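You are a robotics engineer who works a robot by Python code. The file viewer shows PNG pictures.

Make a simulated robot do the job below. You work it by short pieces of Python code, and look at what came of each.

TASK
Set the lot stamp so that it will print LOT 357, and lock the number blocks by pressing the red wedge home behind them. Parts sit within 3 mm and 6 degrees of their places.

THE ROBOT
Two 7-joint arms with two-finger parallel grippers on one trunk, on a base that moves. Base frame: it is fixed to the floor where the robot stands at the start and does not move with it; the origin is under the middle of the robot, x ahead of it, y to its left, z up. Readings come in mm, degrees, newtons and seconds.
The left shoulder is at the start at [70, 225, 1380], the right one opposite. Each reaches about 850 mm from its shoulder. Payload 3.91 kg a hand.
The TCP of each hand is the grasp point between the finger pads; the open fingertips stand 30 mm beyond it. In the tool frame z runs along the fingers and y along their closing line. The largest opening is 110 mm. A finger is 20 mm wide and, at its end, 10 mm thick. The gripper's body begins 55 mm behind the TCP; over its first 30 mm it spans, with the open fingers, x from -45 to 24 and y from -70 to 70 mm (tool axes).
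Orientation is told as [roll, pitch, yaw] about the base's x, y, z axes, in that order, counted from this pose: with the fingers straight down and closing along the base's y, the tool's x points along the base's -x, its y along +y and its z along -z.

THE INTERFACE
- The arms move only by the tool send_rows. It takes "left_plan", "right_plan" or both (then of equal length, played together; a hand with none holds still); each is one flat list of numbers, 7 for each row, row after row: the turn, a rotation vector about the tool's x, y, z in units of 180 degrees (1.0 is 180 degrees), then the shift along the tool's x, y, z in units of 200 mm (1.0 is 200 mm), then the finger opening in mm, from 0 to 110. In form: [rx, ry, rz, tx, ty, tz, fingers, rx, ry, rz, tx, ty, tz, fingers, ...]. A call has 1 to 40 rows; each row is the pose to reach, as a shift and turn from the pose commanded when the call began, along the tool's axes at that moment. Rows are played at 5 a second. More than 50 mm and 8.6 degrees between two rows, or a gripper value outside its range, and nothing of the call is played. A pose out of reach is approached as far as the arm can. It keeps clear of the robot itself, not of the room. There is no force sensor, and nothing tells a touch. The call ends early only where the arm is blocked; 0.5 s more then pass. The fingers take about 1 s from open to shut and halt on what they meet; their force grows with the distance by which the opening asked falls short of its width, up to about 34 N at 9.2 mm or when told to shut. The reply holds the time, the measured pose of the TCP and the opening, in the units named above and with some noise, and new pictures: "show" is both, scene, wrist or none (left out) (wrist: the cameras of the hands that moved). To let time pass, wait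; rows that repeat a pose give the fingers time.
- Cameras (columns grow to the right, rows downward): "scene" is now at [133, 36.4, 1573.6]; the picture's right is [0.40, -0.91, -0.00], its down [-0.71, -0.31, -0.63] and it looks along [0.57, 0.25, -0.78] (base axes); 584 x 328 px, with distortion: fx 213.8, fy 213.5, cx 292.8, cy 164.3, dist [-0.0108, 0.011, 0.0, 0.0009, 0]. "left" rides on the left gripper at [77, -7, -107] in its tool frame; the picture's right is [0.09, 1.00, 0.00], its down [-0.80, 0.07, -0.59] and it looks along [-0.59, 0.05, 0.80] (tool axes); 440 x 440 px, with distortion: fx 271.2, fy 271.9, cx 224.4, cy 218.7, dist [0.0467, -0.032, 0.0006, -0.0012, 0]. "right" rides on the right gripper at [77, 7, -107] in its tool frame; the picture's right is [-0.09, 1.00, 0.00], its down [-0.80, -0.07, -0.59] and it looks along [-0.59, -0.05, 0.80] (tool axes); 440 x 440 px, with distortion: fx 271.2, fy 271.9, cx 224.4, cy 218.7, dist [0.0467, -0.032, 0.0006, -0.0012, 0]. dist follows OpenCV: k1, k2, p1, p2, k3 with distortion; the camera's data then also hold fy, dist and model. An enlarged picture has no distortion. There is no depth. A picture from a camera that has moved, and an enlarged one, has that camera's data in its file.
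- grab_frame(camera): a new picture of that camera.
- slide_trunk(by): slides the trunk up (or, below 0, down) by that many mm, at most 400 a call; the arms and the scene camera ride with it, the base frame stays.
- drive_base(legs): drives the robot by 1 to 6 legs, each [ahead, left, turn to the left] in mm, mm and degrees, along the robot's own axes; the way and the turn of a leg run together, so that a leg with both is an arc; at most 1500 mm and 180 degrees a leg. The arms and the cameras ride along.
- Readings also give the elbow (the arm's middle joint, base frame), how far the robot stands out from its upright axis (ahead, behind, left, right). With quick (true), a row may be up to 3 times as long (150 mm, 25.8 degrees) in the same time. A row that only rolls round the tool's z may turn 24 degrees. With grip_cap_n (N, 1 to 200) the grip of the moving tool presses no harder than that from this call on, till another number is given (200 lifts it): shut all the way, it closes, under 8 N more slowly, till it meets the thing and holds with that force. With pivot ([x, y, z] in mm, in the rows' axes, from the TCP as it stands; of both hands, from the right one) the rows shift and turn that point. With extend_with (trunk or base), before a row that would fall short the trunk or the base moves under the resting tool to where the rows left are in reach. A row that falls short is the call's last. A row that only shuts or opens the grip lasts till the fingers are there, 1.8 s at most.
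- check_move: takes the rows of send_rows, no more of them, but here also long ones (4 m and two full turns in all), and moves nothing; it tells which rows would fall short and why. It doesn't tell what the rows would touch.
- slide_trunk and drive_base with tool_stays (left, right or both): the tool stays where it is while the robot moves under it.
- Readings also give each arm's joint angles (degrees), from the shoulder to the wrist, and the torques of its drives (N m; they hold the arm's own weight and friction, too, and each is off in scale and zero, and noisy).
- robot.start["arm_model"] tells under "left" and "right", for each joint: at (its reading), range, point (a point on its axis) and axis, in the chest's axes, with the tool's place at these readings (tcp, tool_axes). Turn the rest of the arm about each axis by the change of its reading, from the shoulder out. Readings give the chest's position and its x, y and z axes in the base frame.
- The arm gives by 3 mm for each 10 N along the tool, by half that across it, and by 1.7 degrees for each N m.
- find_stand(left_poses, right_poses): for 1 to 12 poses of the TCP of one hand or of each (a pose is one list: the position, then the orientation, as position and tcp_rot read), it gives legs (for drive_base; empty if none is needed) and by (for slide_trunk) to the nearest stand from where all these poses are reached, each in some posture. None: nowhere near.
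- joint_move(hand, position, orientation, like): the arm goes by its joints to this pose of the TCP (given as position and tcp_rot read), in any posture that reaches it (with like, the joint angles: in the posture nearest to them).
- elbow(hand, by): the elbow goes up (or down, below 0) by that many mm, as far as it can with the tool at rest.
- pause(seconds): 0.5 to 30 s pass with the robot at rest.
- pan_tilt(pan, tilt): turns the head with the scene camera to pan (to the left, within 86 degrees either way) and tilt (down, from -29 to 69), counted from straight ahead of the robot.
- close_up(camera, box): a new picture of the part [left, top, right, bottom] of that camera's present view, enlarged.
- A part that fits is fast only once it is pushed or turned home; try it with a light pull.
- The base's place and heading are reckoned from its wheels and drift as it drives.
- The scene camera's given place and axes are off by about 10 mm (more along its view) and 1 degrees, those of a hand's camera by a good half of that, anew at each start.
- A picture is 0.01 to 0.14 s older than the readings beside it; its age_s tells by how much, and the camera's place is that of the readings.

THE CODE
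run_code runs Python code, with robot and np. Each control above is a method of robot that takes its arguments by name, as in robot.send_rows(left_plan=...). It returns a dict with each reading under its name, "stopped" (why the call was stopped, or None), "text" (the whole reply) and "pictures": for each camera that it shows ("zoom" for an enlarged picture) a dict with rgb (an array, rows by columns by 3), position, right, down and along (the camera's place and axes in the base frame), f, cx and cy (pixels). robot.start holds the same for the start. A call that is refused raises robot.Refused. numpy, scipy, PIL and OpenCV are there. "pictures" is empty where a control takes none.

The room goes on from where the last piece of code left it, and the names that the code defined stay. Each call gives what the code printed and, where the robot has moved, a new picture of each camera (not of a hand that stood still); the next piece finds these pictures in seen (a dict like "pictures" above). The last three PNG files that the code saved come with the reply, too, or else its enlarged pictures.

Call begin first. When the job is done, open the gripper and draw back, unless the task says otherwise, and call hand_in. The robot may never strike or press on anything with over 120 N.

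Request:
begin()

```text
The code runs in /workdir/runs/start0.
t: 0.0
left_position: [311.5, 316.7, 1217.7]
left_tcp_rot: [-0.1, 0.1, -0.1]
left_finger_gap: 109.9
left_joint angles: [6.1, 119.7, 7.5, 139.7, -74.2, 28.9, 144.2]
left_joint torques: [5.8, 8.81, 5.39, -3.19, -0.01, 0.01, -0.03]
left_elbow: [72.8, 481.6, 1533.4]
right_position: [301.2, -58.6, 1148.4]
right_tcp_rot: [0.1, 0.0, -0.1]
right_finger_gap: 110.1
right_joint angles: [107.9, 26.3, -98.2, 133.2, -78.9, 11.4, -163.2]
right_joint torques: [12.42, 0.87, 9.95, -1.11, -0.03, 0.01, 0.04]
right_elbow: [335.5, -338.9, 1463.6]
trunk travel left (down, up): [-875.0, 65.0]
robot x, y, heading: [-0.8, -0.5, -0.2]
stands out: [407.0, 265.0, 566.0, 404.0]
chest position: [3.3, 1.3, 1380.5]
chest axes: [[1.0, 0.0, -0.0029], [0.0, 1.0, -0.0011], [0.0029, 0.0011, 1.0]]
head pan, tilt: [23.8, 50.9]
at 0 s; pictures: scene, right, left
```

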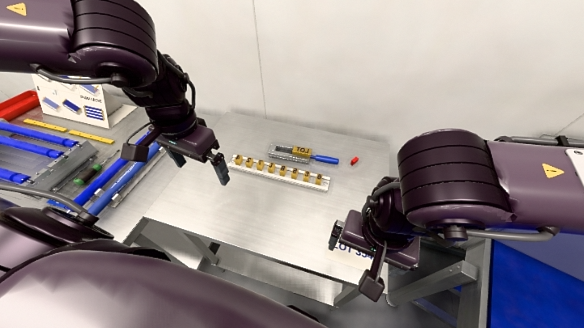

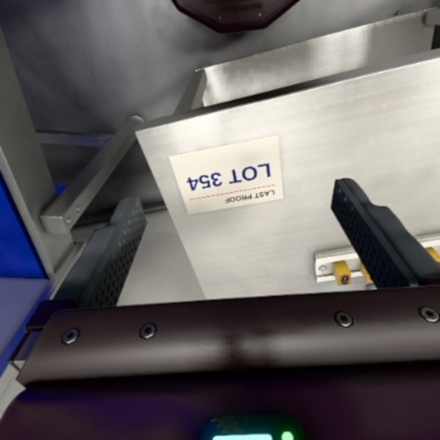

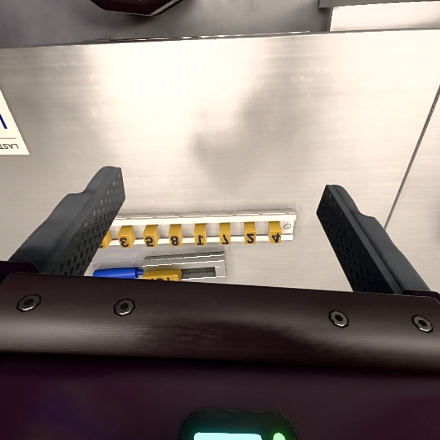

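```python
from PIL import Image
import cv2, json
print(robot.start.keys())
print(robot.start['arm_model'])
for k,v in robot.start['pictures'].items():
    print(k, {a:b for a,b in v.items() if a!='rgb'})
r=robot.close_up(camera='scene', box=[220,125,380,205])
print(r['text'])
z=r['pictures']['zoom']; print({a:b for a,b in z.items() if a!='rgb'}, z['rgb'].shape)
Image.fromarray(z['rgb']).save('z1.png')
r=robot.close_up(camera='left', box=[80,190,310,300])
Image.fromarray(r['pictures']['zoom']['rgb']).save('z2.png')
```

```text
dict_keys(['stopped', 'text', 't', 'left_position', 'left_tcp_rot', 'left_finger_gap', 'left_joint angles', 'left_joint torques', 'left_elbow', 'right_position', 'right_tcp_rot', 'right_finger_gap', 'right_joint angles', 'right_joint torques', 'right_elbow', 'trunk travel left (down, up)', 'robot x, y, heading', 'stands out', 'chest position', 'chest axes', 'head pan, tilt', 'pictures', 'arm_model'])
{'left': {'at': [6.05, 119.75, 7.52, 139.74, -74.2, 28.88, 144.25], 'range': [[-66.0, 170.0], [-23.0, 147.0], [-147.0, 147.0], [2.0, 144.0], [-84.0, 84.0], [-115.0, 115.0], [-172.0, 172.0]], 'point': [[66.0, 153.4, 0.6], [66.0, 223.4, 0.6], [61.2, 301.5, 45.1], [69.3, 482.4, 153.3], [274.4, 291.9, 96.1], [304.2, 313.1, 30.7], [304.6, 313.1, -24.3]], 'axis': [[0.0, -1.0, -0.0011], [0.9941, -0.0001, 0.1083], [0.0538, -0.8676, -0.4943], [0.2233, 0.4929, -0.8409], [-0.708, -0.511, -0.4875], [-0.5838, 0.8119, -0.003], [-0.0059, -0.0006, 1.0]], 'slides': [False, False, False, False, False, False, False], 'tcp': [305.4, 313.2, -159.3], 'tool_axes': [[-1.0, 0.0006, -0.0059], [0.0006, 1.0, 0.0006], [0.0059, 0.0006, -1.0]]}, 'right': {'at': [107.92, 26.34, -98.21, 133.16, -78.86, 11.45, -163.19], 'range': [[-66.0, 170.0], [-23.0, 147.0], [-147.0, 147.0], [2.0, 144.0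], [-84.0, 84.0], [-115.0, 115.0], [-172.0, 172.0]], 'point': [[66.0, -156.6, 0.2], [66.0, -226.6, 0.1], [142.7, -266.5, 25.1], [330.8, -342.1, 83.5], [279.5, -65.4, 33.7], [294.1, -61.0, -39.7], [294.4, -60.9, -94.7]], 'axis': [[0.0, -1.0, -0.0011], [0.3105, 0.0011, -0.9506], [0.8519, -0.444, 0.2777], [-0.247, 0.1269, 0.9607], [0.9373, 0.2828, 0.2037], [-0.2889, 0.9574, 0.0004], [0.005, 0.0019, -1.0]], 'slides': [False, False, False, False, False, False, False], 'tcp': [295.1, -60.6, -229.7], 'tool_axes': [[-1.0, 0.0003, -0.005], [0.0003, 1.0, 0.0019], [0.005, 0.0019, -1.0]]}}
scene {'position': array([ 133. ,   36.4, 1573.6]), 'right': array([ 4.041e-01, -9.147e-01, -1.000e-04]), 'down': array([-0.7119, -0.3144, -0.628 ]), 'along': array([ 0.5744,  0.2538, -0.7782]), 'f': 213.8, 'cx': 292.8, 'cy': 164.3, 'fy': 213.5, 'dist': array([-0.0108,  0.011 ,  0.    ,  0.0009,  0.    ]), 'model': 'radial', 'age_s': 0.038}
right {'position': array([ 222.5,  -51.4, 1255.2]), 'right': array([8.820e-02, 9.961e-01, 5.000e-04]), 'down': array([ 0.8024, -0.0713,  0.5925]), 'along': array([ 0.5902, -0.0518, -0.8055]), 'f': 271.2, 'cx': 224.4, 'cy': 218.7, 'fy': 271.9, 'dist': array([ 0.0467, -0.032 ,  0.0006, -0.0012,  0.    ]), 'model': 'radial', 'age_s': 0.042}
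left {'position': array([ 235.7,  309.4, 1323.8]), 'right': array([-0.0866,  0.9963, -0.0021]), 'down': array([0.8018, 0.0709, 0.5934]), 'along': array([ 0.5913,  0.0497, -0.8049]), 'f': 271.2, 'cx': 224.4, 'cy': 218.7, 'fy': 271.9, 'dist': array([ 0.0467, -0.032 ,  0.0006, -0.0012,  0.    ]), 'model': 'radial', 'age_s': 0.016}
3.65 times; it has an f, cx and cy of its own
{'position': array([ 133. ,   36.4, 1573.6]), 'right': array([ 4.041e-01, -9.147e-01, -1.000e-04]), 'down': array([-0.7119, -0.3144, -0.628 ]), 'along': array([ 0.5744,  0.2538, -0.7782]), 'f': 779.5, 'cx': 265.8, 'cy': 161.1, 'age_s': 0.038} (327, 584, 3)
at 0 s; pictures: z1.png, z2.png
```

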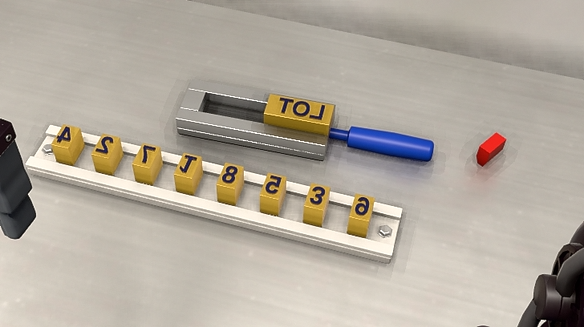

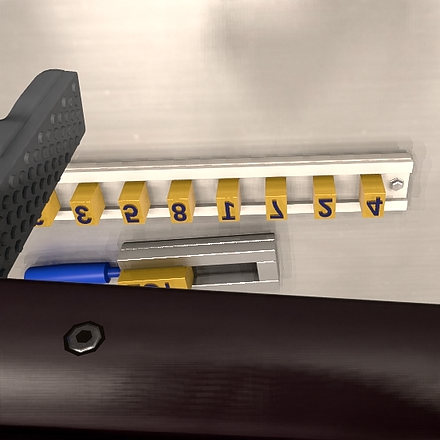

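```python
from scipy.spatial.transform import Rotation as Rot
R0=np.diag([-1.,1,-1])
def rpy2R(rpy):
    return Rot.from_euler('xyz',rpy,degrees=True).as_matrix()@R0
def R2rpy(R):
    return Rot.from_matrix(R@R0.T).as_euler('xyz',degrees=True)
def ray(p,u,v):
    fy=p.get('fy',p['f'])
    if 'dist' in p:
        K=np.array([[p['f'],0,p['cx']],[0,fy,p['cy']],[0,0,1]])
        x,y=cv2.undistortPoints(np.array([[[u,v]]],float),K,np.array(p['dist'],float))[0,0]
    else:
        x,y=(u-p['cx'])/p['f'],(v-p['cy'])/fy
    d=p['right']*x+p['down']*y+p['along']
    return np.array(p['position'],float),d/np.linalg.norm(d)
def onz(p,u,v,z):
    o,d=ray(p,u,v); return o+d*(z-o[2])/d[2]
def tri(*rs):
    A=np.zeros((3,3));b=np.zeros(3)
    for o,d in rs:
        M=np.eye(3)-np.outer(d,d);A+=M;b+=M@o
    X=np.linalg.solve(A,b)
    return X,[float(np.linalg.norm(np.cross(X-o,d))) for o,d in rs]
def proj(p,X):
    X=np.array(X,float)-p['position']
    x,y,z=X@p['right'],X@p['down'],X@p['along']
    x/=z;y/=z
    if 'dist' in p:
        k1,k2,p1,p2,k3=p['dist'];r2=x*x+y*y;g=1+k1*r2+k2*r2*r2+k3*r2**3
        x,y=x*g+2*p1*x*y+p2*(r2+2*x*x),y*g+p1*(r2+2*y*y)+2*p2*x*y
    return np.array([p['f']*x+p['cx'],p.get('fy',p['f'])*y+p['cy']])
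zs=z; zl=r['pictures']['zoom']
print(tri(ray(zs,65,134),ray(zl,374,206)))
print(tri(ray(zs,316,196),ray(zl,82,215)))
print(tri(ray(zs,47,149),ray(zl,397,183)))
r=robot.close_up(camera='scene', box=[262,135,365,185])
Image.fromarray(r['pictures']['zoom']['rgb']).save('z1.png')
r=robot.close_up(camera='scene', box=[225,148,335,200])
Image.fromarray(r['pictures']['zoom']['rgb']).save('z2.png')
```

```text
(array([ 505.07176638,  413.31270317, 1000.98282984]), [2.468429632778105, 2.468429632778196])
(array([548.78231327, 168.62966225, 983.70694185]), [0.1355625927566022, 0.13556259275655141])
(array([496.63815453, 434.37543108, 978.19111533]), [1.9158478723589933, 1.915847872359131])
at 0 s; pictures: z1.png, z2.png
```

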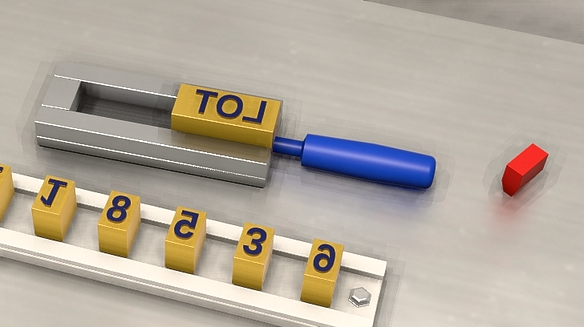

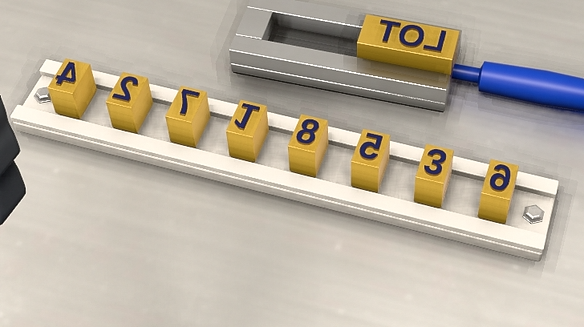

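```python
S=robot.start['pictures']['scene']
for n,(u,v) in dict(farL=(232,112),farR=(388,138),nearL=(143,216),wedge=(355,161),LOT=(302,151),slotend=(275,150),handle=(338,162),b4=(238,159),b6=(319,178)).items():
    print(n,onz(S,u,v,955).round(),onz(S,u,v,985).round())
L=robot.start['pictures']['left'];Rr=robot.start['pictures']['right']
print(tri(ray(S,328,189),ray(Rr,316,254)))
print(tri(ray(zs,385,231),ray(Rr,324,269)))
print(tri(ray(zs,360,206),ray(Rr,345,280)))
state={}
def upd(r):
    for h in('left','right'):
        if h+'_position' in r:
            state[h]=(np.array(r[h+'_position'],float),rpy2R(r[h+'_tcp_rot']))
    state['last']=r
    return r
upd(robot.start)
cmd={h:state[h] for h in('left','right')}
grip={'left':110,'right':110}
def rows_to(h,wps,g=None,step=40,astep=7.5,start=None):
    p0,Rr0=start if start is not None else cmd[h]
    g=grip[h] if g is None else g
    rows=[];pa,Ra=p0,Rr0
    for pb,Rb in wps:
        pb=np.array(pb,float)
        rv=Rot.from_matrix(Ra.T@Rb).as_rotvec()
        n=max(1,int(np.ceil(max(np.linalg.norm(pb-pa)/step,np.degrees(np.linalg.norm(rv))/astep))))
        for i in range(1,n+1):
            s=i/n;p=pa+(pb-pa)*s;R=Ra@Rot.from_rotvec(rv*s).as_matrix()
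            rows.append(list(Rot.from_matrix(Rr0.T@R).as_rotvec()/np.pi)+list(Rr0.T@(p-p0)/200)+[g])
        pa,Ra=pb,Rb
    return rows
def flat(rows): return [float(x) for r in rows for x in r]
def show(h,r=None):
    r=r or state['last']
    print(h,'t',r['t'],'pos',r[h+'_position'],'rot',r[h+'_tcp_rot'],'gap',r[h+'_finger_gap'],'q',r[h+'_joint angles'],'stopped',r['stopped'])
def go(h,p=None,R=None,g=None,step=40,astep=7.5,verbose=True,hold=0,**kw):
    p=cmd[h][0] if p is None else np.array(p,float)
    R=cmd[h][1] if R is None else (rpy2R(R) if np.ndim(R)==1 else R)
    rows=rows_to(h,[(p,R)],g,step,astep)
    rows+= [rows[-1]]*hold
    assert len(rows)<=40,len(rows)
    r=upd(robot.send_rows(**{h+'_plan':flat(rows)},**kw))
    if g is not None: grip[h]=g
    if r['stopped']:
        print('STOPPED',r['text']); cmd[h]=state[h]
    else: cmd[h]=(p,R)
    if verbose: show(h,r)
    return r
def chk(h,p,R):
    R=rpy2R(R) if np.ndim(R)==1 else R
    rows=rows_to(h,[(p,R)])
    print(robot.check_move(**{h+'_plan':flat(rows)})['text'])
print(rpy2R([0,20,0])[:,2])
chk('left',[540,290,1130],[0,25,0])
```

```text
farL [761. 623. 955.] [731. 594. 985.]
farR [876. -65. 955.] [840. -60. 985.]
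nearL [211. 582. 955.] [207. 556. 985.]
wedge [699.  30. 955.] [671.  31. 985.]
LOT [665. 232. 955.] [640. 223. 985.]
slotend [627. 331. 955.] [604. 317. 985.]
handle [668.  88. 955.] [642.  85. 985.]
b4 [529. 439. 955.] [510. 420. 985.]
b6 [570. 128. 955.] [549. 124. 985.]
(array([586.3543361 ,  88.71771293, 886.21245464]), [2.4947775594223396, 2.4947775594224275])
(array([589.63595561,  98.48351762, 916.64945387]), [7.5689615389471525, 7.568961538947113])
(array([593.77116376, 128.01658658, 939.07347688]), [8.610347168113186, 8.61034716811315])
[-0.34202014  0.         -0.93969262]
left hand would fall short: row 6, 7 (row 6: joint 2, 5 at its end (1 is at the shoulder); short by 21.0 mm and 2.0 degrees; another posture of the arm reaches the last pose; with extend_with the robot looks for a place from which the rows are in reach)
at 0 s; pictures: scene
```

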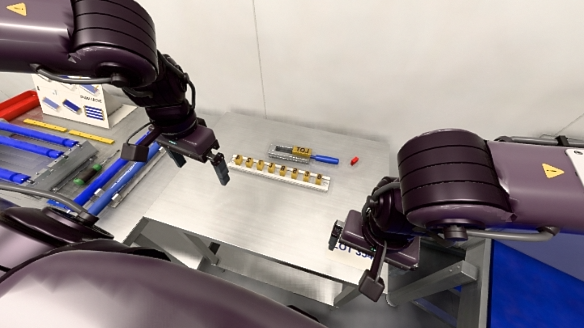

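```python
for p,R in [([520,290,1130],[0,0,8]),([520,290,1130],[0,15,8]),([560,290,1110],[0,10,8]),([620,290,1110],[0,0,8]),([545,170,985],[0,0,8]),([620,290,985],[0,0,8]),([680,30,975],[0,0,8]),([545,170,985],[0,0,98]),([545,170,985],[0,0,-82])]:
    print(p,R); chk('left',p,R)
print('right')
for p,R in [([545,170,985],[0,0,8]),([620,290,985],[0,0,8]),([680,30,975],[0,0,8]),([545,170,985],[0,0,98]),([545,170,985],[0,0,-82])]:
    print(p,R); chk('right',p,R)
```

```text
[520, 290, 1130] [0, 0, 8]
every row is in reach
[520, 290, 1130] [0, 15, 8]
every row is in reach
[560, 290, 1110] [0, 10, 8]
left hand would fall short: row 7 (row 7: joint 1, 2 at its end (1 is at the shoulder); short by 21.0 mm and 1.0 degrees; another posture of the arm reaches the last pose; with extend_with the robot looks for a place from which the rows are in reach)
[620, 290, 1110] [0, 0, 8]
left hand would fall short: row 9 (row 9: joint 1, 2 at its end (1 is at the shoulder); short by 38.0 mm and 1.0 degrees; another posture of the arm reaches the last pose; with extend_with the robot looks for a place from which the rows are in reach)
[545, 170, 985] [0, 0, 8]
left hand would fall short: row 8, 9, 10 (row 8: joint 1, 2 at its end (1 is at the shoulder); short by 21.0 mm and 1.0 degrees; another posture of the arm reaches the last pose; with extend_with the robot looks for a place from which the rows are in reach)
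[620, 290, 985] [0, 0, 8]
left hand would fall short: row 8, 9, 10 (row 8: joint 1, 2 at its end (1 is at the shoulder); short by 17.0 mm and 0.0 degrees; another posture of the arm reaches the last pose; with extend_with the robot looks for a place from which the rows are in reach)
[680, 30, 975] [0, 0, 8]
left hand would fall short: row 7, 8, 9, 10, 11, 12, 13, 14 (row 7: joint 1, 2 at its end (1 is at the shoulder); short by 7.0 mm and 0.0 degrees; the last pose is in reach with the trunk moved by -50.0 mm; with extend_with the robot looks for a place from which the rows are in reach)
[545, 170, 985] [0, 0, 98]
left hand would fall short: row 4, 5, 6, 7, 8, 9, 10, 11, 12, 13, 14 (row 4: joint 7 at its end (1 is at the shoulder); short by 13.0 mm and 3.0 degrees; another posture of the arm reaches the last pose; with extend_with the robot looks for a place from which the rows are in reach)
[545, 170, 985] [0, 0, -82]
left hand would fall short: row 9, 10, 11 (row 9: joint 1, 2 at its end (1 is at the shoulder); short by 28.0 mm and 6.0 degrees; another posture of the arm reaches the last pose; with extend_with the robot looks for a place from which the rows are in reach)
right
[545, 170, 985] [0, 0, 8]
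right hand would fall short: row 7, 8, 9, 10 (row 7: the arm would meet the robot's body; short by 11.0 mm and 0.0 degrees; no clear posture reaches the last pose from here; it does with the base 71.0 mm ahead and 71.0 to the left; it does with the tool turned by [12.0, -9.0, 0.0] degrees about the base axes; with extend_with the robot looks for a place from which the rows are in reach)
[620, 290, 985] [0, 0, 8]
right hand would fall short: row 7, 8, 9, 10, 11, 12, 13 (row 7: the arm would meet the robot's body; short by 24.0 mm and 0.0 degrees; no clear posture reaches the last pose from here; it does with the base 141.0 mm ahead and 141.0 to the left and the trunk moved by -150.0; with extend_with the robot looks for a place from which the rows are in reach)
[680, 30, 975] [0, 0, 8]
right hand would fall short: row 6, 7, 8, 9, 10, 11 (row 6: joint 3, 7 at its end (1 is at the shoulder); short by 37.0 mm and 1.0 degrees; no clear posture reaches the last pose from here; it does with the base 100.0 mm ahead and 0.0 to the left; with extend_with the robot looks for a place from which the rows are in reach)
[545, 170, 985] [0, 0, 98]
right hand would fall short: row 4, 5, 6, 7, 8, 9, 10, 11, 12, 13, 14 (row 4: the arm would meet the robot's body; short by 14.0 mm and 3.0 degrees; no clear posture reaches the last pose from here; it does with the base 71.0 mm ahead and 71.0 to the left; it does with the tool turned by [12.0, -9.0, 0.0] degrees about the base axes; with extend_with the robot looks for a place from which the rows are in reach)
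[545, 170, 985] [0, 0, -82]
right hand would fall short: row 10, 11 (row 10: the arm would meet the robot's body; short by 34.0 mm and 7.0 degrees; no clear posture reaches the last pose from here; it does with the base 71.0 mm ahead and 71.0 to the left; it does with the tool turned by [12.0, -9.0, 0.0] degrees about the base axes; with extend_with the robot looks for a place from which the rows are in reach)
at 0 s; pictures: scene
```

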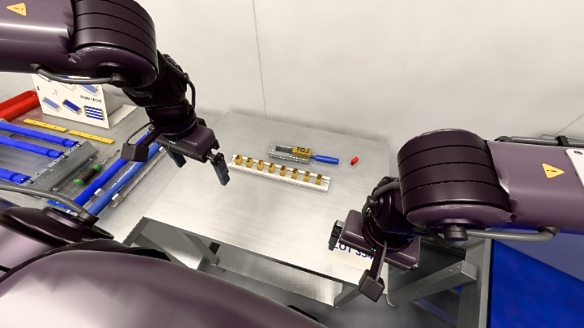

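```python
from scipy.optimize import least_squares
AM=robot.start['arm_model']
def fk(h,q,chest=None,full=False):
    m=AM[h];R=np.eye(3);t=np.zeros(3);pts=[]
    for i in range(7):
        a=np.array(m['axis'][i]);a/=np.linalg.norm(a);p=np.array(m['point'][i])
        pts.append(R@p+t)
        Ri=Rot.from_rotvec(a*np.radians(q[i]-m['at'][i])).as_matrix()
        t=R@(p-Ri@p)+t;R=R@Ri
    c=np.array(state['last']['chest position'] if chest is None else chest,float)
    C=np.array(state['last']['chest axes']).T
    P=C@(R@np.array(m['tcp'])+t)+c;Rt=C@R@np.array(m['tool_axes']).T
    if full: return P,Rt,[C@x+c for x in pts]
    return P,Rt
def ik(h,p,R,q0,chest=None,w=0.02):
    R=rpy2R(R) if np.ndim(R)==1 else R
    rg=np.array(AM[h]['range']);mid=rg.mean(1);hw=(rg[:,1]-rg[:,0])/2
    def f(q):
        P,Rt=fk(h,q,chest)
        return np.r_[P-p,np.degrees(Rot.from_matrix(R.T@Rt).as_rotvec())*3,w*50*((q-mid)/hw)**3]
    s=least_squares(f,np.clip(q0,rg[:,0]+1,rg[:,1]-1),bounds=(rg[:,0],rg[:,1]))
    return s.x,np.linalg.norm(s.fun[:6]),np.min(np.minimum(s.x-rg[:,0],rg[:,1]-s.x))
print(fk('left',robot.start['left_joint angles']))
rng=np.random.default_rng(0)
for dz in (0,-100):
  ch=np.array(robot.start['chest position'])+[0,0,dz]
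  for p,R in [([600,280,985],[0,0,8]),([600,280,985],[0,0,98]),([600,280,985],[0,0,-82]),([680,30,960],[0,0,8])]:
    sols=[]
    for k in range(8):
        rg=np.array(AM['left']['range'])
        q,e,mg=ik('left',np.array(p),R,rng.uniform(rg[:,0],rg[:,1]),ch)
        if e<2 and not any(np.abs(q-s).max()<10 for s in sols):
            sols.append(q);print(dz,p,R,q.round(),round(mg),fk('left',q,ch,True)[2][3].round())
```

```text
(array([ 308.47576117,  314.25287208, 1220.13341758]), array([[-1.00001488e+00,  8.08345077e-04,  3.63019992e-03],
       [ 7.95292447e-04,  9.99999122e-01, -1.74213688e-03],
       [-3.63195751e-03, -1.74274225e-03, -1.00001429e+00]]))
0 [600, 280, 985] [0, 0, 8] [  88.  -16.  119.   54.   64.   15. -125.] 7 [ 362.  160. 1362.]
0 [600, 280, 985] [0, 0, 98] [ 90. -15. 124.  56.  61.  19. -38.] 8 [ 364.  163. 1372.]
0 [600, 280, 985] [0, 0, 98] [  90.   27. -122.   55.  -62.   18. -139.] 22 [ 344.  347. 1368.]
0 [600, 280, 985] [0, 0, 98] [ 33.   4.  -2.  65.  29. -99.  69.] 16 [ 250.  245. 1142.]
0 [600, 280, 985] [0, 0, -82] [ 94. -13. 132.  58.  55.  24. 137.] 10 [ 365.  170. 1387.]
0 [600, 280, 985] [0, 0, -82] [ 33.   3.  10.  66. -20. -99. -72.] 16 [ 247.  242. 1139.]
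0 [600, 280, 985] [0, 0, -82] [  86.   28. -114.   53.  -67.   12.   36.] 17 [ 341.  351. 1354.]
-100 [600, 280, 985] [0, 0, 8] [ 102.   31. -121.   63.  -71.   20.  131.] 13 [ 332.  364. 1324.]
-100 [600, 280, 985] [0, 0, 8] [ 105.  -17.  129.   66.   63.   27. -133.] 6 [ 354.  152. 1346.]
-100 [600, 280, 985] [0, 0, 98] [107. -16. 133.  68.  60.  30. -45.] 7 [ 353.  157. 1355.]
-100 [600, 280, 985] [0, 0, 98] [ 105.   29. -129.   65.  -66.   25. -135.] 18 [ 333.  358. 1338.]
-100 [600, 280, 985] [0, 0, 98] [  37.    6.   -1.   76.   14. -114.   82.] 1 [ 263.  257. 1053.]
-100 [600, 280, 985] [0, 0, -82] [ 103.   30. -125.   64.  -69.   22.   43.] 15 [ 332.  362. 1330.]
-100 [600, 280, 985] [0, 0, -82] [109. -14. 137.  69.  56.  32. 132.] 9 [ 351.  163. 1365.]
-100 [600, 280, 985] [0, 0, -82] [  36.    5.    3.   77.    5. -113.  -92.] 2 [ 263.  249. 1052.]
-100 [680, 30, 960] [0, 0, 8] [ 66. -15.  -7.  21. -14. -88.  38.] 8 [ 342.  146. 1181.]
at 0 s; pictures: none, as the robot has not moved
```

```python
q,e,mg=ik('left',np.array([500,290,1150.]),[0,12,8],[100,35,-115,70,-70,15,131]);print(q.round(),e,mg)
r=upd(robot.joint_move(hand='left',position=[500,290,1150],orientation=[0,12,8],like=[float(x) for x in q]))
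print(r['text']); cmd['left']=(np.array([500,290,1150.]),rpy2R([0,12,8]))
```

```text
[ 121.   37. -136.   85.  -75.   36.  137.] 0.005821146192067839 8.950119204509122
t: 5.2
left_position: [500.0, 289.6, 1149.8]
left_tcp_rot: [-0.1, 12.1, 8.0]
left_finger_gap: 109.9
left_joint angles: [121.9, 37.9, -135.7, 87.0, -75.3, 35.1, 138.0]
left_joint torques: [17.56, -2.31, 6.46, -2.51, -0.35, 0.08, 0.01]
left_elbow: [288.4, 398.8, 1497.4]
right_position: [301.5, -58.8, 1148.4]
right_tcp_rot: [0.0, 0.1, -0.1]
right_finger_gap: 110.1
right_joint angles: [107.8, 26.2, -98.0, 133.3, -79.1, 11.5, -162.9]
right_joint torques: [12.3, 0.86, 9.81, -1.04, 0.01, 0.02, 0.06]
right_elbow: [335.5, -338.9, 1463.6]
trunk travel left (down, up): [-875.0, 65.0]
robot x, y, heading: [-0.8, -0.5, -0.2]
stands out: [598.0, 265.0, 481.0, 404.0]
chest position: [5.7, 0.4, 1381.5]
chest axes: [[1.0, 0.0, -0.0042], [0.0, 1.0, -0.0008], [0.0042, 0.0008, 1.0]]
head pan, tilt: [23.8, 50.9]
at 5 s; pictures: scene, left
```

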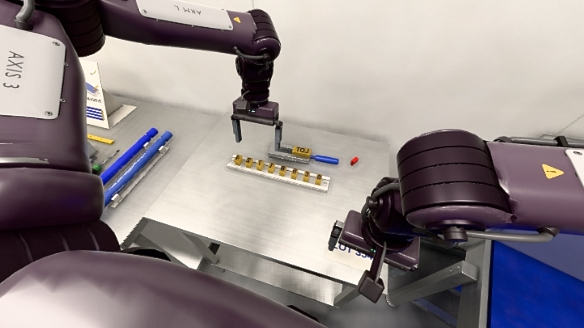

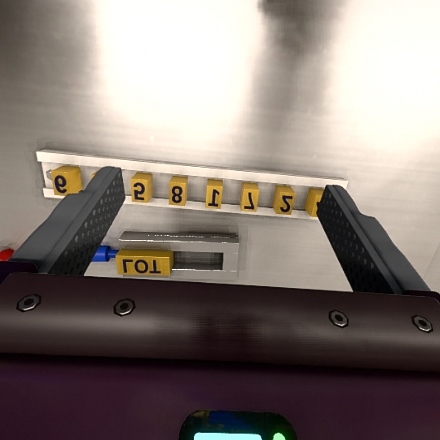

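```python
def zoom(cam,box,name=None,rot=False):
    r=robot.close_up(camera=cam,box=[int(b) for b in box]);z=r['pictures']['zoom']
    if name: Image.fromarray(z['rgb'][::-1,::-1] if rot else z['rgb']).save(name)
    return z
V={}
V['a']=seen['left']
V['a1']=zoom('left',[100,160,260,290])
go('left',[575,270,1110],[0,15,8])
V['b']=robot.grab_frame(camera='left')['pictures']['left']
V['b1']=zoom('left',[10,20,230,200],'z1.png')
V['b2']=zoom('left',[210,20,430,200],'z2.png')
V['b3']=zoom('left',[110,140,290,290],'z3.png')
```

```text
left t 6.2 pos [575.3, 268.6, 1109.3] rot [-0.2, 15.1, 7.9] gap 109.9 q [108.1, 18.9, -141.2, 57.0, -73.3, 48.4, 128.9] stopped None
at 6 s; pictures: scene, left, z1.png, z2.png, z3.png
```

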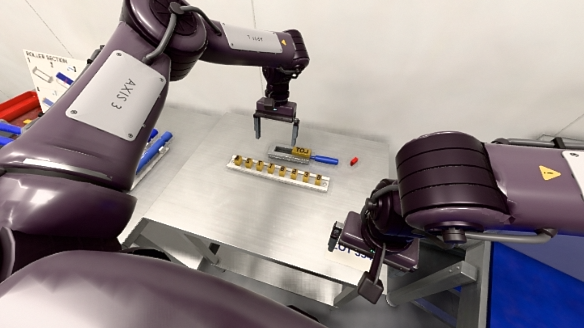

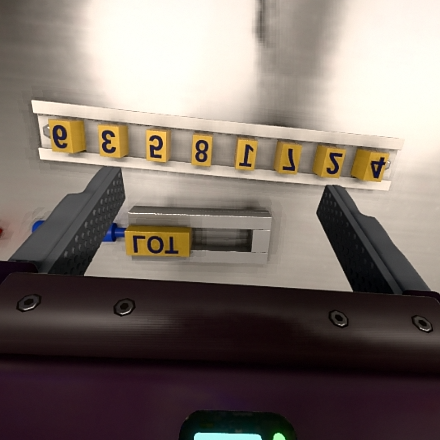

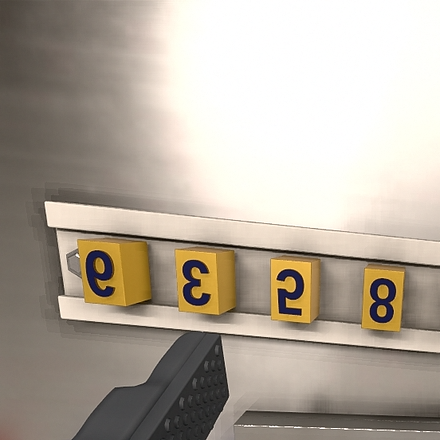

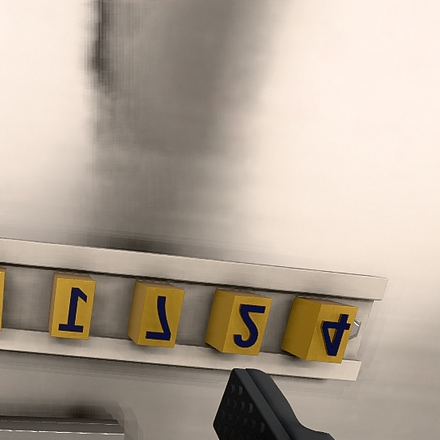

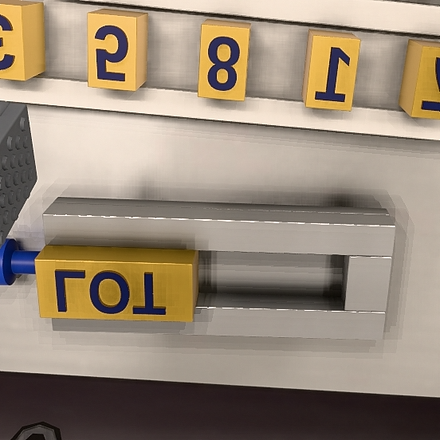

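```python
za=zoom('left',[90,110,180,180]);zb=zoom('left',[225,120,315,190]);zc=zoom('left',[115,205,205,275])
V['b4']=za;V['b5']=zb;V['b6']=zc
Image.fromarray(np.hstack([zc['rgb'][::-1],za['rgb'][::-1],zb['rgb'][::-1]])).save('flip.png')
V['b7']=zoom('left',[180,185,290,285],'z1.png')
```

```text
at 6 s; pictures: flip.png, z1.png
```

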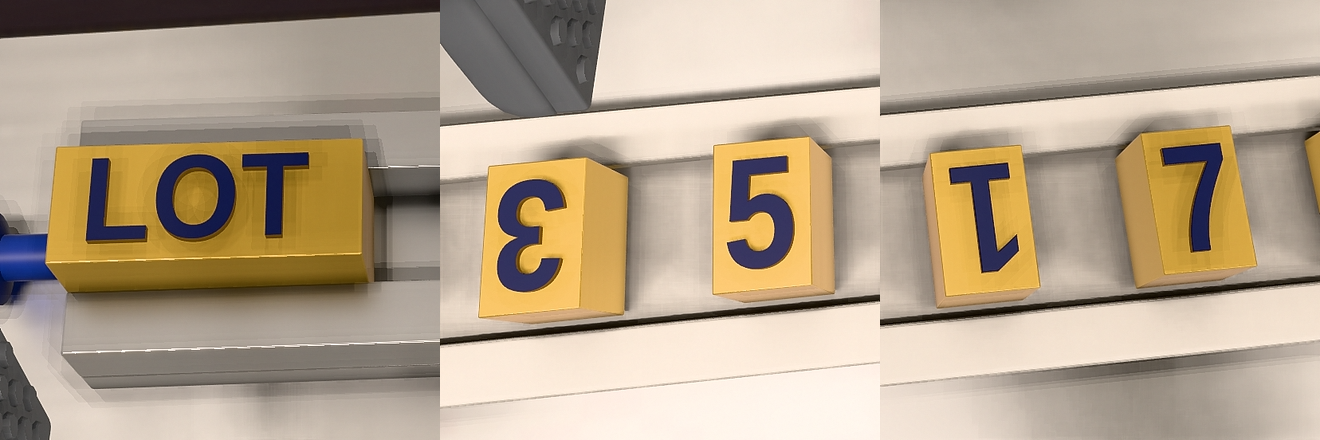

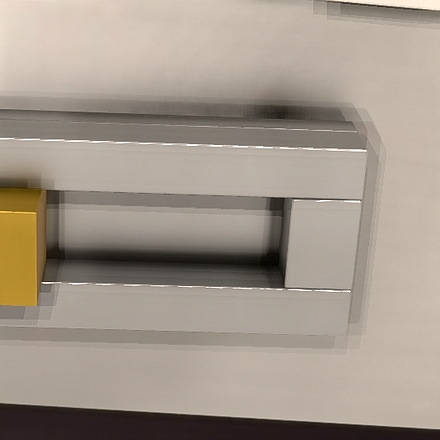

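```python
Image.fromarray(V['a1']['rgb']).save('z1.png')
def fl(p): return (p[0],439-p[1])
print('5 top', tri(ray(V['b4'],*fl((761-440,215))),ray(zs,272,184)))
print('LOT corner', tri(ray(V['b6'],*fl((362,139))),ray(zs,269,94)))
print(tri(ray(V['b6'],*fl((56,147))),ray(zs,335,102)))
qcur=np.array(state['last']['left_joint angles'])
for dx,dy,dz in [(0,0,0),(0,0,-60),(0,0,-120),(0,-120,-60),(0,-120,-120),(0,-200,-100)]:
    ch=np.array(robot.start['chest position'])+[dx,dy,dz];out=[]
    for p,R,q7 in [([565,170,955],[0,0,98],-135),([565,170,1060],[0,0,98],-135),([650,280,955],[0,0,-82],40),([650,280,1060],[0,0,-82],40),([540,340,1060],[0,0,-82],40),([710,30,930],[0,0,-82],40),([710,30,1030],[0,0,-82],40)]:
        q,e,mg=ik('left',np.array(p),R,[100,25,-120,60,-65,25,q7],ch)
        out.append((round(e),round(mg),round(q[3])))
    print(dx,dy,dz,out)
```

```text
5 top (array([566.0410363 , 212.22720034, 964.23571062]), [8.78500152842161, 8.785001528421715])
LOT corner (array([667.74400297, 261.49359539, 976.27351882]), [8.413585462230877, 8.41358546223094])
(array([681.25001227, 195.3871086 , 977.45178684]), [5.068585500903927, 5.068585500904185])
0 0 0 [(0, 22, 64), (0, 19, 76), (0, 5, 23), (0, 15, 37), (0, 14, 79), (53, 0, 12), (36, 0, 16)]
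0 0 -60 [(0, 20, 72), (0, 18, 79), (0, 18, 30), (0, 13, 42), (0, 11, 82), (42, 0, 15), (32, 0, 19)]
0 0 -120 [(0, 19, 77), (0, 17, 81), (0, 15, 39), (0, 6, 44), (0, 9, 83), (34, 0, 17), (31, 0, 22)]
0 -120 -60 [(0, 20, 71), (0, 15, 78), (1, 0, 16), (0, 0, 25), (0, 8, 67), (27, 0, 15), (19, 0, 20)]
0 -120 -120 [(0, 17, 76), (0, 12, 79), (0, 0, 26), (4, 0, 23), (0, 5, 67), (21, 0, 18), (19, 0, 22)]
0 -200 -100 [(0, 17, 69), (0, 11, 73), (14, 0, 15), (16, 0, 19), (0, 5, 48), (20, 0, 16), (17, 0, 21)]
at 6 s; pictures: z1.png
```

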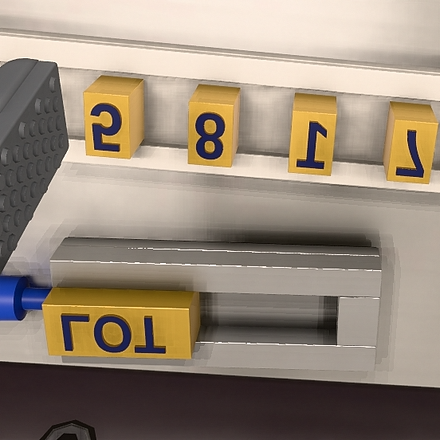

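```python
print(tri(ray(V['a1'],114,135),ray(V['b4'],*fl((761-440,215)))))
print(tri(ray(V['a1'],192,358),ray(V['b6'],*fl((362,139)))))
print(tri(ray(V['a1'],49,355),ray(V['b6'],*fl((56,147)))))
print(tri(ray(V['a1'],337,342),ray(V['b7'],286,288)))
Rp=robot.grab_frame(camera='right')['pictures']['right']
for n,(u,v),zz in [('corner',(135,130),925),('edge',(439,58),925),('basefront',(240,30),200),('basefront',(240,30),50),('legfoot',(200,70),0),('leg',(137,122),0)]:
    print(n,onz(Rp,u,v,zz).round())
print(robot.find_stand(left_poses=[[565,170,955,0,0,98],[650,280,955,0,0,-82],[710,30,930,0,0,-82],[710,30,1030,0,0,-82]])['text'])
zoom('right',[100,0,440,200],'z1.png')
r=upd(robot.pan_tilt(pan=5,tilt=69))
```

```text
(array([571.76858687, 208.02061102, 967.25606551]), [1.90774932178015, 1.9077493217802046])
(array([689.97755343, 256.99678928, 951.61944869]), [0.31305801385369336, 0.3130580138536935])
(array([700.01722445, 187.34656271, 955.93586588]), [0.13157585257878973, 0.13157585257882395])
(array([679.15069859, 331.33453159, 931.17913538]), [0.47203664843025156, 0.47203664843030796])
corner [ 325. -169.  925.]
edge [280. 168. 925.]
basefront [266.  -6. 200.]
basefront [271.   1.  50.]
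legfoot [ 391. -166.    0.]
leg [ 571. -479.    0.]
legs: [[0.0, 0.0, -60.0]]
by: -100.0
at 7 s; pictures: scene, z1.png
```

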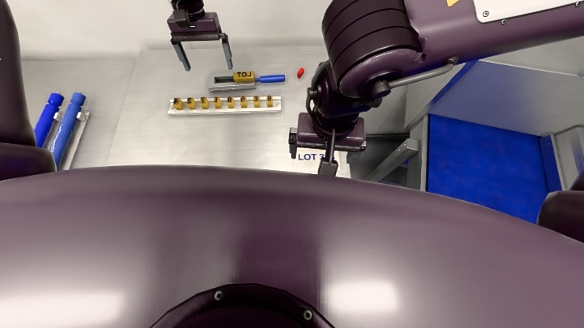

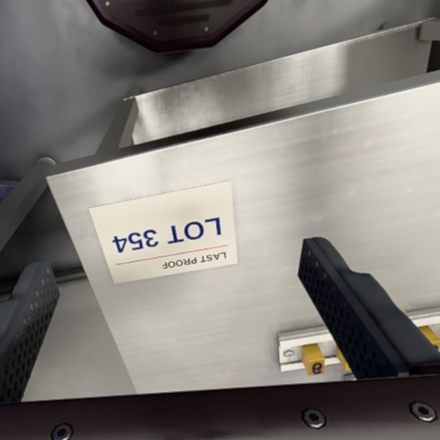

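```python
poses=[([578,165,945],98,-135),([578,165,1050],98,-135),([578,165,1050],-82,40),([675,290,945],-82,40),([675,290,1050],-82,40),([550,340,945],-82,40),([550,340,1050],-82,40),([735,30,920],-82,40),([735,30,1020],-82,40)]
for th,dx,dz in [(-20,0,-80),(-30,0,-80),(-40,0,-40),(-40,0,-80),(-50,0,-40),(-50,0,-80),(-30,30,-80),(-40,30,-60)]:
    ch=np.array(robot.start['chest position'])+[0,0,dz];out=[]
    Q=Rot.from_euler('z',-th,degrees=True).as_matrix()
    for p,yw,q7 in poses:
        q,e,mg=ik('left',Q@(np.array(p)-[dx,0,0]),[0,0,yw-th],[100,45,-120,60,-65,25,q7],ch)
        out.append((round(e),round(mg),round(q[3]),round(q[6])))
    print(th,dx,dz,out)
```

```text
-20 0 -80 [(0, 15, 90, -120), (0, 9, 96, -117), (0, 8, 96, 63), (0, 14, 54, 31), (0, 7, 60, 33), (0, 10, 89, 34), (6, 0, 93, 37), (7, 0, 16, 62), (3, 0, 21, 54)]
-30 0 -80 [(0, 11, 97, -122), (0, 0, 102, -119), (0, 0, 102, 61), (0, 11, 62, 29), (0, 0, 67, 30), (0, 37, 98, 45), (0, 25, 104, 46), (0, 18, 31, 50), (0, 12, 43, 52)]
-40 0 -40 [(0, 36, 102, -115), (0, 29, 111, -111), (0, 30, 111, 68), (0, 18, 65, 28), (0, 32, 80, 47), (0, 35, 98, 47), (0, 22, 105, 43), (0, 18, 42, 48), (0, 12, 55, 53)]
-40 0 -80 [(0, 36, 107, -113), (0, 25, 113, -111), (0, 26, 112, 68), (0, 12, 68, 27), (33, 0, 60, 23), (0, 30, 101, 45), (0, 18, 106, 41), (0, 16, 49, 50), (0, 9, 58, 53)]
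-50 0 -40 [(0, 35, 107, -113), (0, 23, 114, -115), (0, 24, 114, 64), (0, 43, 75, 47), (0, 29, 83, 46), (0, 29, 98, 58), (0, 13, 105, 41), (0, 19, 54, 49), (0, 8, 64, 51)]
-50 0 -80 [(0, 30, 110, -114), (0, 19, 116, -116), (0, 20, 116, 63), (0, 37, 79, 48), (0, 25, 84, 44), (0, 22, 102, 55), (0, 9, 105, 37), (0, 14, 59, 50), (0, 3, 65, 51)]
-30 30 -80 [(0, 10, 104, -119), (0, 0, 110, -115), (0, 0, 110, 65), (0, 10, 73, 32), (0, 0, 77, 34), (0, 35, 105, 46), (0, 23, 111, 46), (0, 16, 48, 54), (0, 12, 58, 59)]
-40 30 -60 [(0, 33, 111, -112), (0, 25, 119, -110), (0, 26, 118, 70), (0, 35, 81, 45), (0, 28, 89, 48), (0, 29, 105, 46), (0, 17, 111, 41), (0, 17, 59, 55), (0, 10, 68, 58)]
at 7 s; pictures: none, as the robot has not moved
```

```python
r=upd(robot.pan_tilt(pan=-70,tilt=40)); Image.fromarray(r['pictures']['scene']['rgb']).save('z1.png')
r=upd(robot.pan_tilt(pan=80,tilt=50)); Image.fromarray(r['pictures']['scene']['rgb']).save('z2.png')
r=upd(robot.pan_tilt(pan=20,tilt=48))
```

```text
at 14 s; pictures: scene, z1.png, z2.png
```

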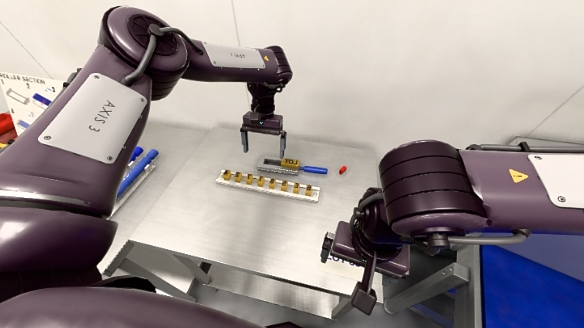

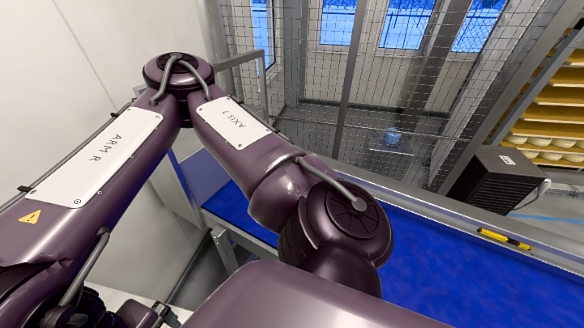

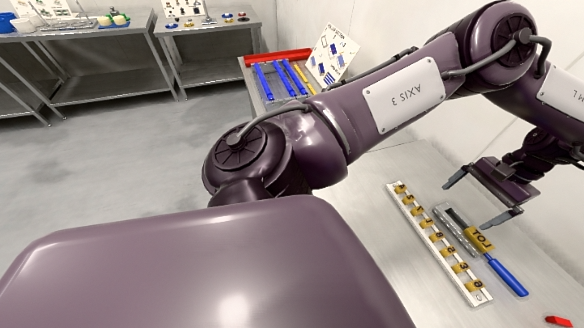

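```python
go('left',[560,250,1090],[0,0,-82])
r=upd(robot.drive_base(legs=[[0,0,-40]],tool_stays='left'));print(r['text'])
cmd['left']=state['left'];cmd['right']=state['right']
r=upd(robot.pan_tilt(pan=55,tilt=50))
```

```text
left t 16.8 pos [559.0, 249.5, 1090.6] rot [-0.2, -0.2, -82.3] gap 109.9 q [109.9, 34.4, -128.0, 82.4, -65.6, 19.5, 54.6] stopped None
t: 20.6
left_position: [559.4, 251.3, 1089.3]
left_tcp_rot: [0.0, 0.0, -81.8]
left_finger_gap: 109.9
left_joint angles: [123.2, 79.6, -132.4, 101.0, -79.3, 3.7, 51.1]
left_joint torques: [10.82, -6.9, 8.16, 0.0, -0.09, -0.08, 0.0]
left_elbow: [325.7, 420.0, 1405.9]
right_position: [254.6, -173.8, 1148.6]
right_tcp_rot: [0.0, 0.1, -23.5]
right_finger_gap: 110.1
right_joint angles: [107.7, 26.4, -98.1, 133.2, -79.0, 11.3, -163.2]
right_joint torques: [12.4, 0.43, 9.98, -0.95, -0.02, 0.0, 0.06]
right_elbow: [170.7, -447.2, 1463.2]
trunk travel left (down, up): [-876.0, 64.0]
robot x, y, heading: [-0.1, -0.1, -23.2]
stands out: [478.0, 265.0, 586.0, 403.0]
chest position: [4.3, 0.2, 1380.5]
chest axes: [[0.9177, -0.3972, -0.0034], [0.3972, 0.9177, -0.0017], [0.0038, 0.0002, 1.0]]
head pan, tilt: [20.0, 48.1]
cut short: leg 1
at 22 s; pictures: scene, right, left
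```

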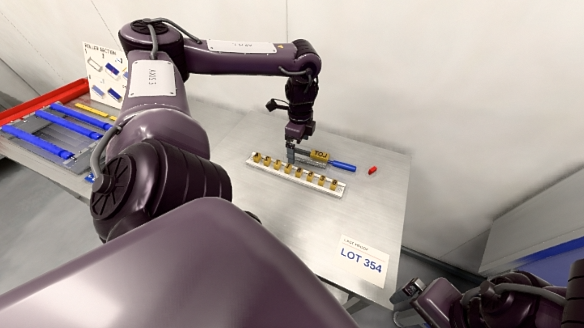

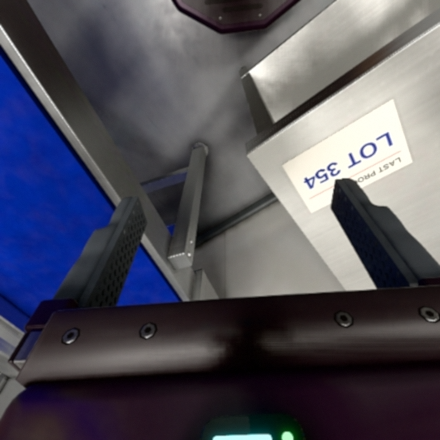

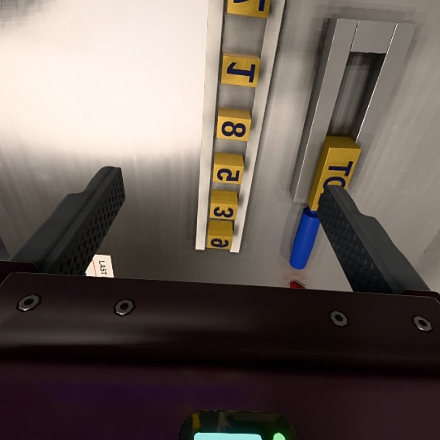

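```python
r=upd(robot.drive_base(legs=[[0,0,-17]]));print(r['text'])
cmd['left']=state['left'];cmd['right']=state['right']
r=upd(robot.pan_tilt(pan=50,tilt=50))
for p,R in [([620,130,1040],[0,0,-82]),([735,30,1020],[0,0,-82]),([675,290,1040],[0,0,-82]),([578,165,1040],[0,0,-170]),([550,340,1040],[0,0,-82]),([550,340,945],[0,0,-82])]:
    print(p,R); chk('left',p,R)
```

```text
t: 23.2
left_position: [607.8, 75.1, 1089.3]
left_tcp_rot: [-0.1, 0.0, -98.8]
left_finger_gap: 109.9
left_joint angles: [123.2, 79.6, -132.4, 100.9, -79.4, 3.7, 51.1]
left_joint torques: [10.08, -6.15, 7.47, -0.52, -0.08, -0.03, -0.07]
left_elbow: [440.6, 305.5, 1407.6]
right_position: [192.3, -240.0, 1148.3]
right_tcp_rot: [0.0, 0.1, -40.4]
right_finger_gap: 110.1
right_joint angles: [107.7, 26.2, -98.1, 133.2, -79.0, 11.3, -163.0]
right_joint torques: [12.45, 0.32, 10.09, -1.28, 0.07, -0.02, 0.06]
right_elbow: [33.3, -474.6, 1463.2]
trunk travel left (down, up): [-876.0, 64.0]
robot x, y, heading: [0.7, 1.2, -40.8]
stands out: [478.0, 265.0, 584.0, 404.0]
chest position: [4.8, -3.1, 1381.5]
chest axes: [[0.7609, -0.6489, -0.0037], [0.6489, 0.7609, -0.0003], [0.003, -0.0022, 1.0]]
head pan, tilt: [55.0, 50.0]
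[620, 130, 1040] [0, 0, -82]
every row is in reach
[735, 30, 1020] [0, 0, -82]
every row is in reach
[675, 290, 1040] [0, 0, -82]
every row is in reach
[578, 165, 1040] [0, 0, -170]
every row is in reach
[550, 340, 1040] [0, 0, -82]
every row is in reach
[550, 340, 945] [0, 0, -82]
every row is in reach
at 24 s; pictures: scene, right, left
```

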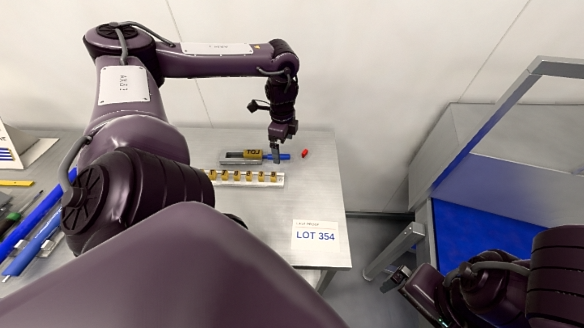

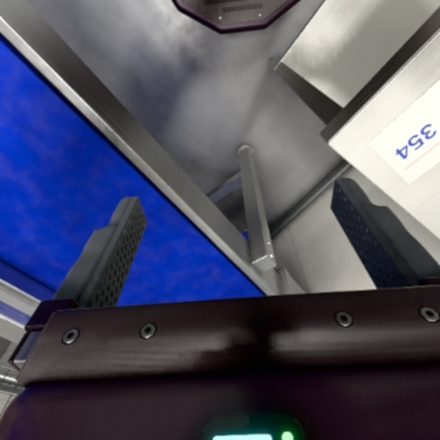

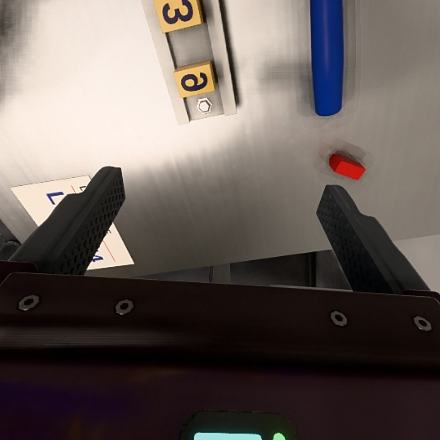

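```python
go('left',[725,50,1020],[0,0,-82])
for i in range(4):
    r=robot.grab_frame(camera='left');p=r['pictures']['left'];print(list(r.keys()) if i==0 else '',p['position'],p['right'],p['along'])
for i in range(4):
    r=robot.pause(seconds=0.5);print(r['left_position'],r['left_tcp_rot'])
    p=robot.grab_frame(camera='left')['pictures']['left'];print('   ',p['position'],p['right'],p['along'])
V['w']=p
c=proj(p,[735,30,925]);print(c)
V['w1']=zoom('left',[c[0]-55,c[1]-55,c[0]+55,c[1]+55],'z1.png')
```

```text
left t 26.2 pos [725.3, 49.3, 1018.9] rot [0.2, -0.1, -82.0] gap 109.9 q [99.4, 57.0, -127.5, 63.4, -64.8, 17.2, 57.0] stopped None
['stopped', 'text', 'taken', 'pictures'] [ 707.6  124.8 1126.4] [0.9751 0.222  0.0034] [ 0.1349 -0.5803 -0.8031]
 [ 707.6  124.8 1126.4] [0.9751 0.222  0.0034] [ 0.1349 -0.5803 -0.8031]
 [ 707.6  124.8 1126.4] [0.9751 0.222  0.0034] [ 0.1349 -0.5803 -0.8031]
 [ 707.6  124.8 1126.4] [0.9751 0.222  0.0034] [ 0.1349 -0.5803 -0.8031]
[725.4, 49.3, 1019.0] [0.2, -0.1, -82.0]
    [ 707.6  124.9 1126.4] [0.975  0.2223 0.0036] [ 0.1353 -0.5803 -0.8031]
[725.2, 49.3, 1019.0] [0.2, -0.1, -82.0]
    [ 707.4  124.9 1126.5] [0.975  0.2222 0.0036] [ 0.1352 -0.5803 -0.8031]
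[725.3, 49.4, 1019.0] [0.2, -0.1, -82.0]
    [ 707.4  124.9 1126.5] [0.975  0.2223 0.0037] [ 0.1353 -0.5803 -0.8031]
[725.3, 49.4, 1019.0] [0.2, -0.1, -82.0]
    [ 707.4  124.9 1126.5] [0.975  0.2222 0.0036] [ 0.1353 -0.5803 -0.8031]
[230.66316838 168.28384595]
at 28 s; pictures: scene, left, z1.png
```

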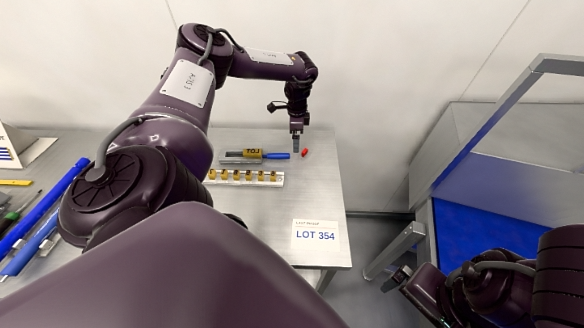

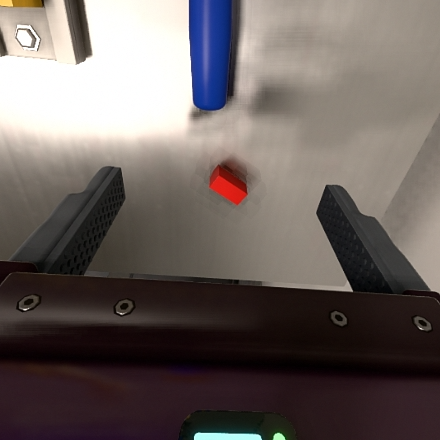

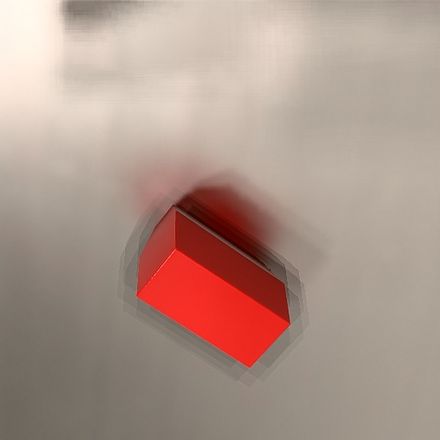

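```python
CAMP=np.array([77,-7,-107.])
def snap(name,pts=(),half=55,save=True,wait=0.5):
    r=upd(robot.pause(seconds=wait))
    p=robot.grab_frame(camera='left')['pictures']['left'];p['tcp']=state['left'];V[name]=p
    out=[]
    for i,X in enumerate(pts):
        c=proj(p,X);hh=half[i] if isinstance(half,(list,tuple)) else half
        c=np.clip(c,hh,440-hh)
        z=zoom('left',[c[0]-hh,c[1]-hh,c[0]+hh,c[1]+hh]);z['tcp']=state['left'];V[name+'_%d'%i]=z;out.append(z['rgb'])
    if out and save: Image.fromarray(np.hstack(out)).save(name+'.png')
    return p
Wc=[733,18,915]
snap('wA',[Wc],38,save=False)
go('left',[725,30,1000],[0,0,-130]);snap('wB',[Wc],38,save=False)
go('left',[700,10,1000],[0,0,-200]);snap('wC',[Wc],38,save=False)
go('left',[725,0,1000],[0,0,-262]);snap('wD',[Wc],38,save=False)
Image.fromarray(np.vstack([np.hstack([V['wA_0']['rgb'],V['wB_0']['rgb']]),np.hstack([V['wC_0']['rgb'],V['wD_0']['rgb']])])).save('w.png')
```

```text
left t 31.3 pos [724.4, 31.3, 1000.9] rot [0.0, -0.2, -130.3] gap 109.9 q [94.9, 53.7, -125.0, 60.2, -63.5, 17.6, 9.9] stopped None
left t 34.1 pos [699.2, 11.0, 1001.9] rot [-0.1, -0.1, 159.8] gap 109.9 q [95.9, 55.0, -124.0, 67.7, -63.7, 13.8, -54.8] stopped None
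left t 36.8 pos [725.0, 0.8, 1001.2] rot [0.1, -0.1, 97.6] gap 109.9 q [93.3, 48.9, -125.0, 57.1, -63.0, 18.8, -119.7] stopped None
at 37 s; pictures: scene, left, w.png
```

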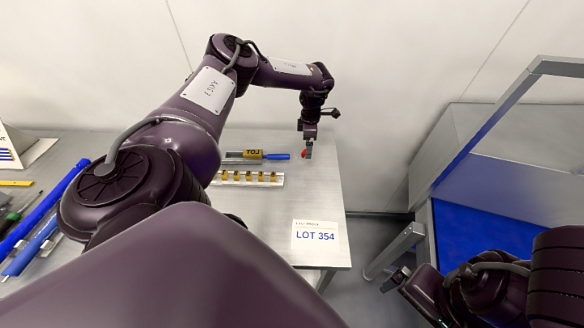

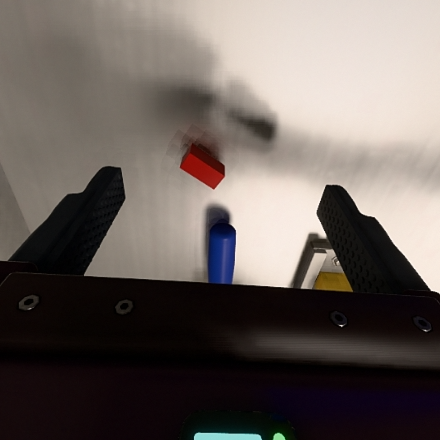

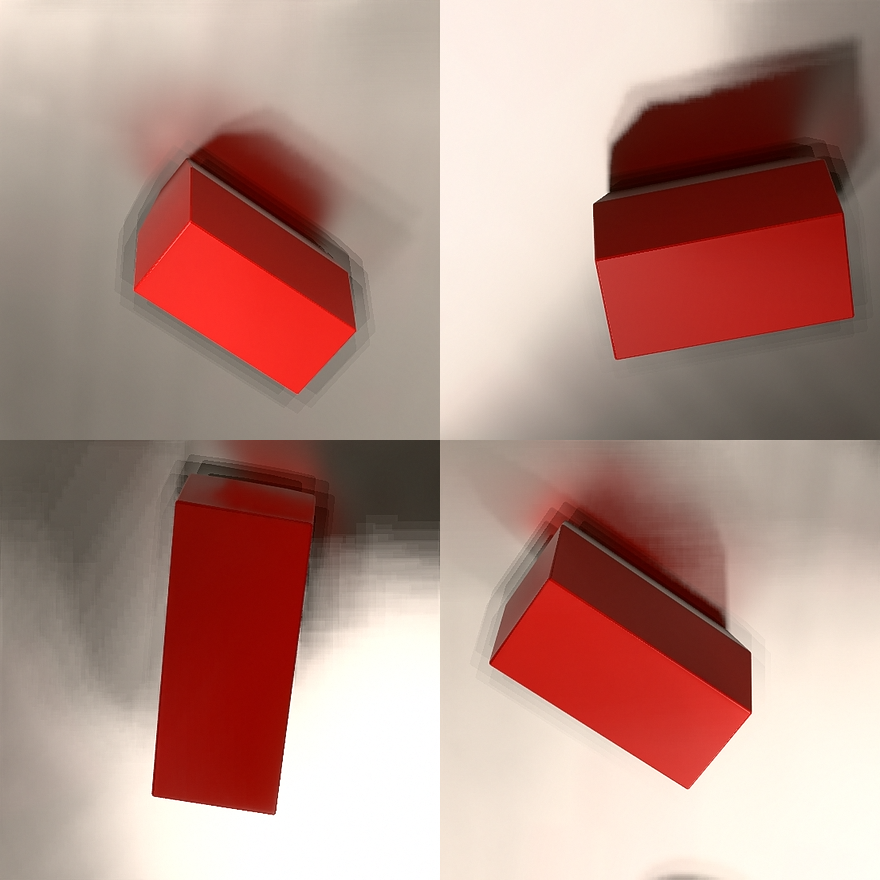

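```python
go('left',[680,260,1020],[0,0,-262])
snap('sA',[[685,222,955],[675,295,932]],[62,55])
go('left',[575,215,1020],[0,0,-262])
snap('rA',[[578,165,955],[570,208,955]],[45,45])
```

```text
left t 39.1 pos [679.0, 262.0, 1022.1] rot [0.0, 0.0, 97.7] gap 109.9 q [107.8, 89.1, -126.0, 71.5, -72.6, 5.9, -148.5] stopped None
left t 40.7 pos [575.5, 215.3, 1020.4] rot [0.2, -0.2, 97.8] gap 109.9 q [102.3, 103.9, -117.4, 102.0, -75.4, -6.3, -133.6] stopped None
at 41 s; pictures: scene, left, sA.png, rA.png
```

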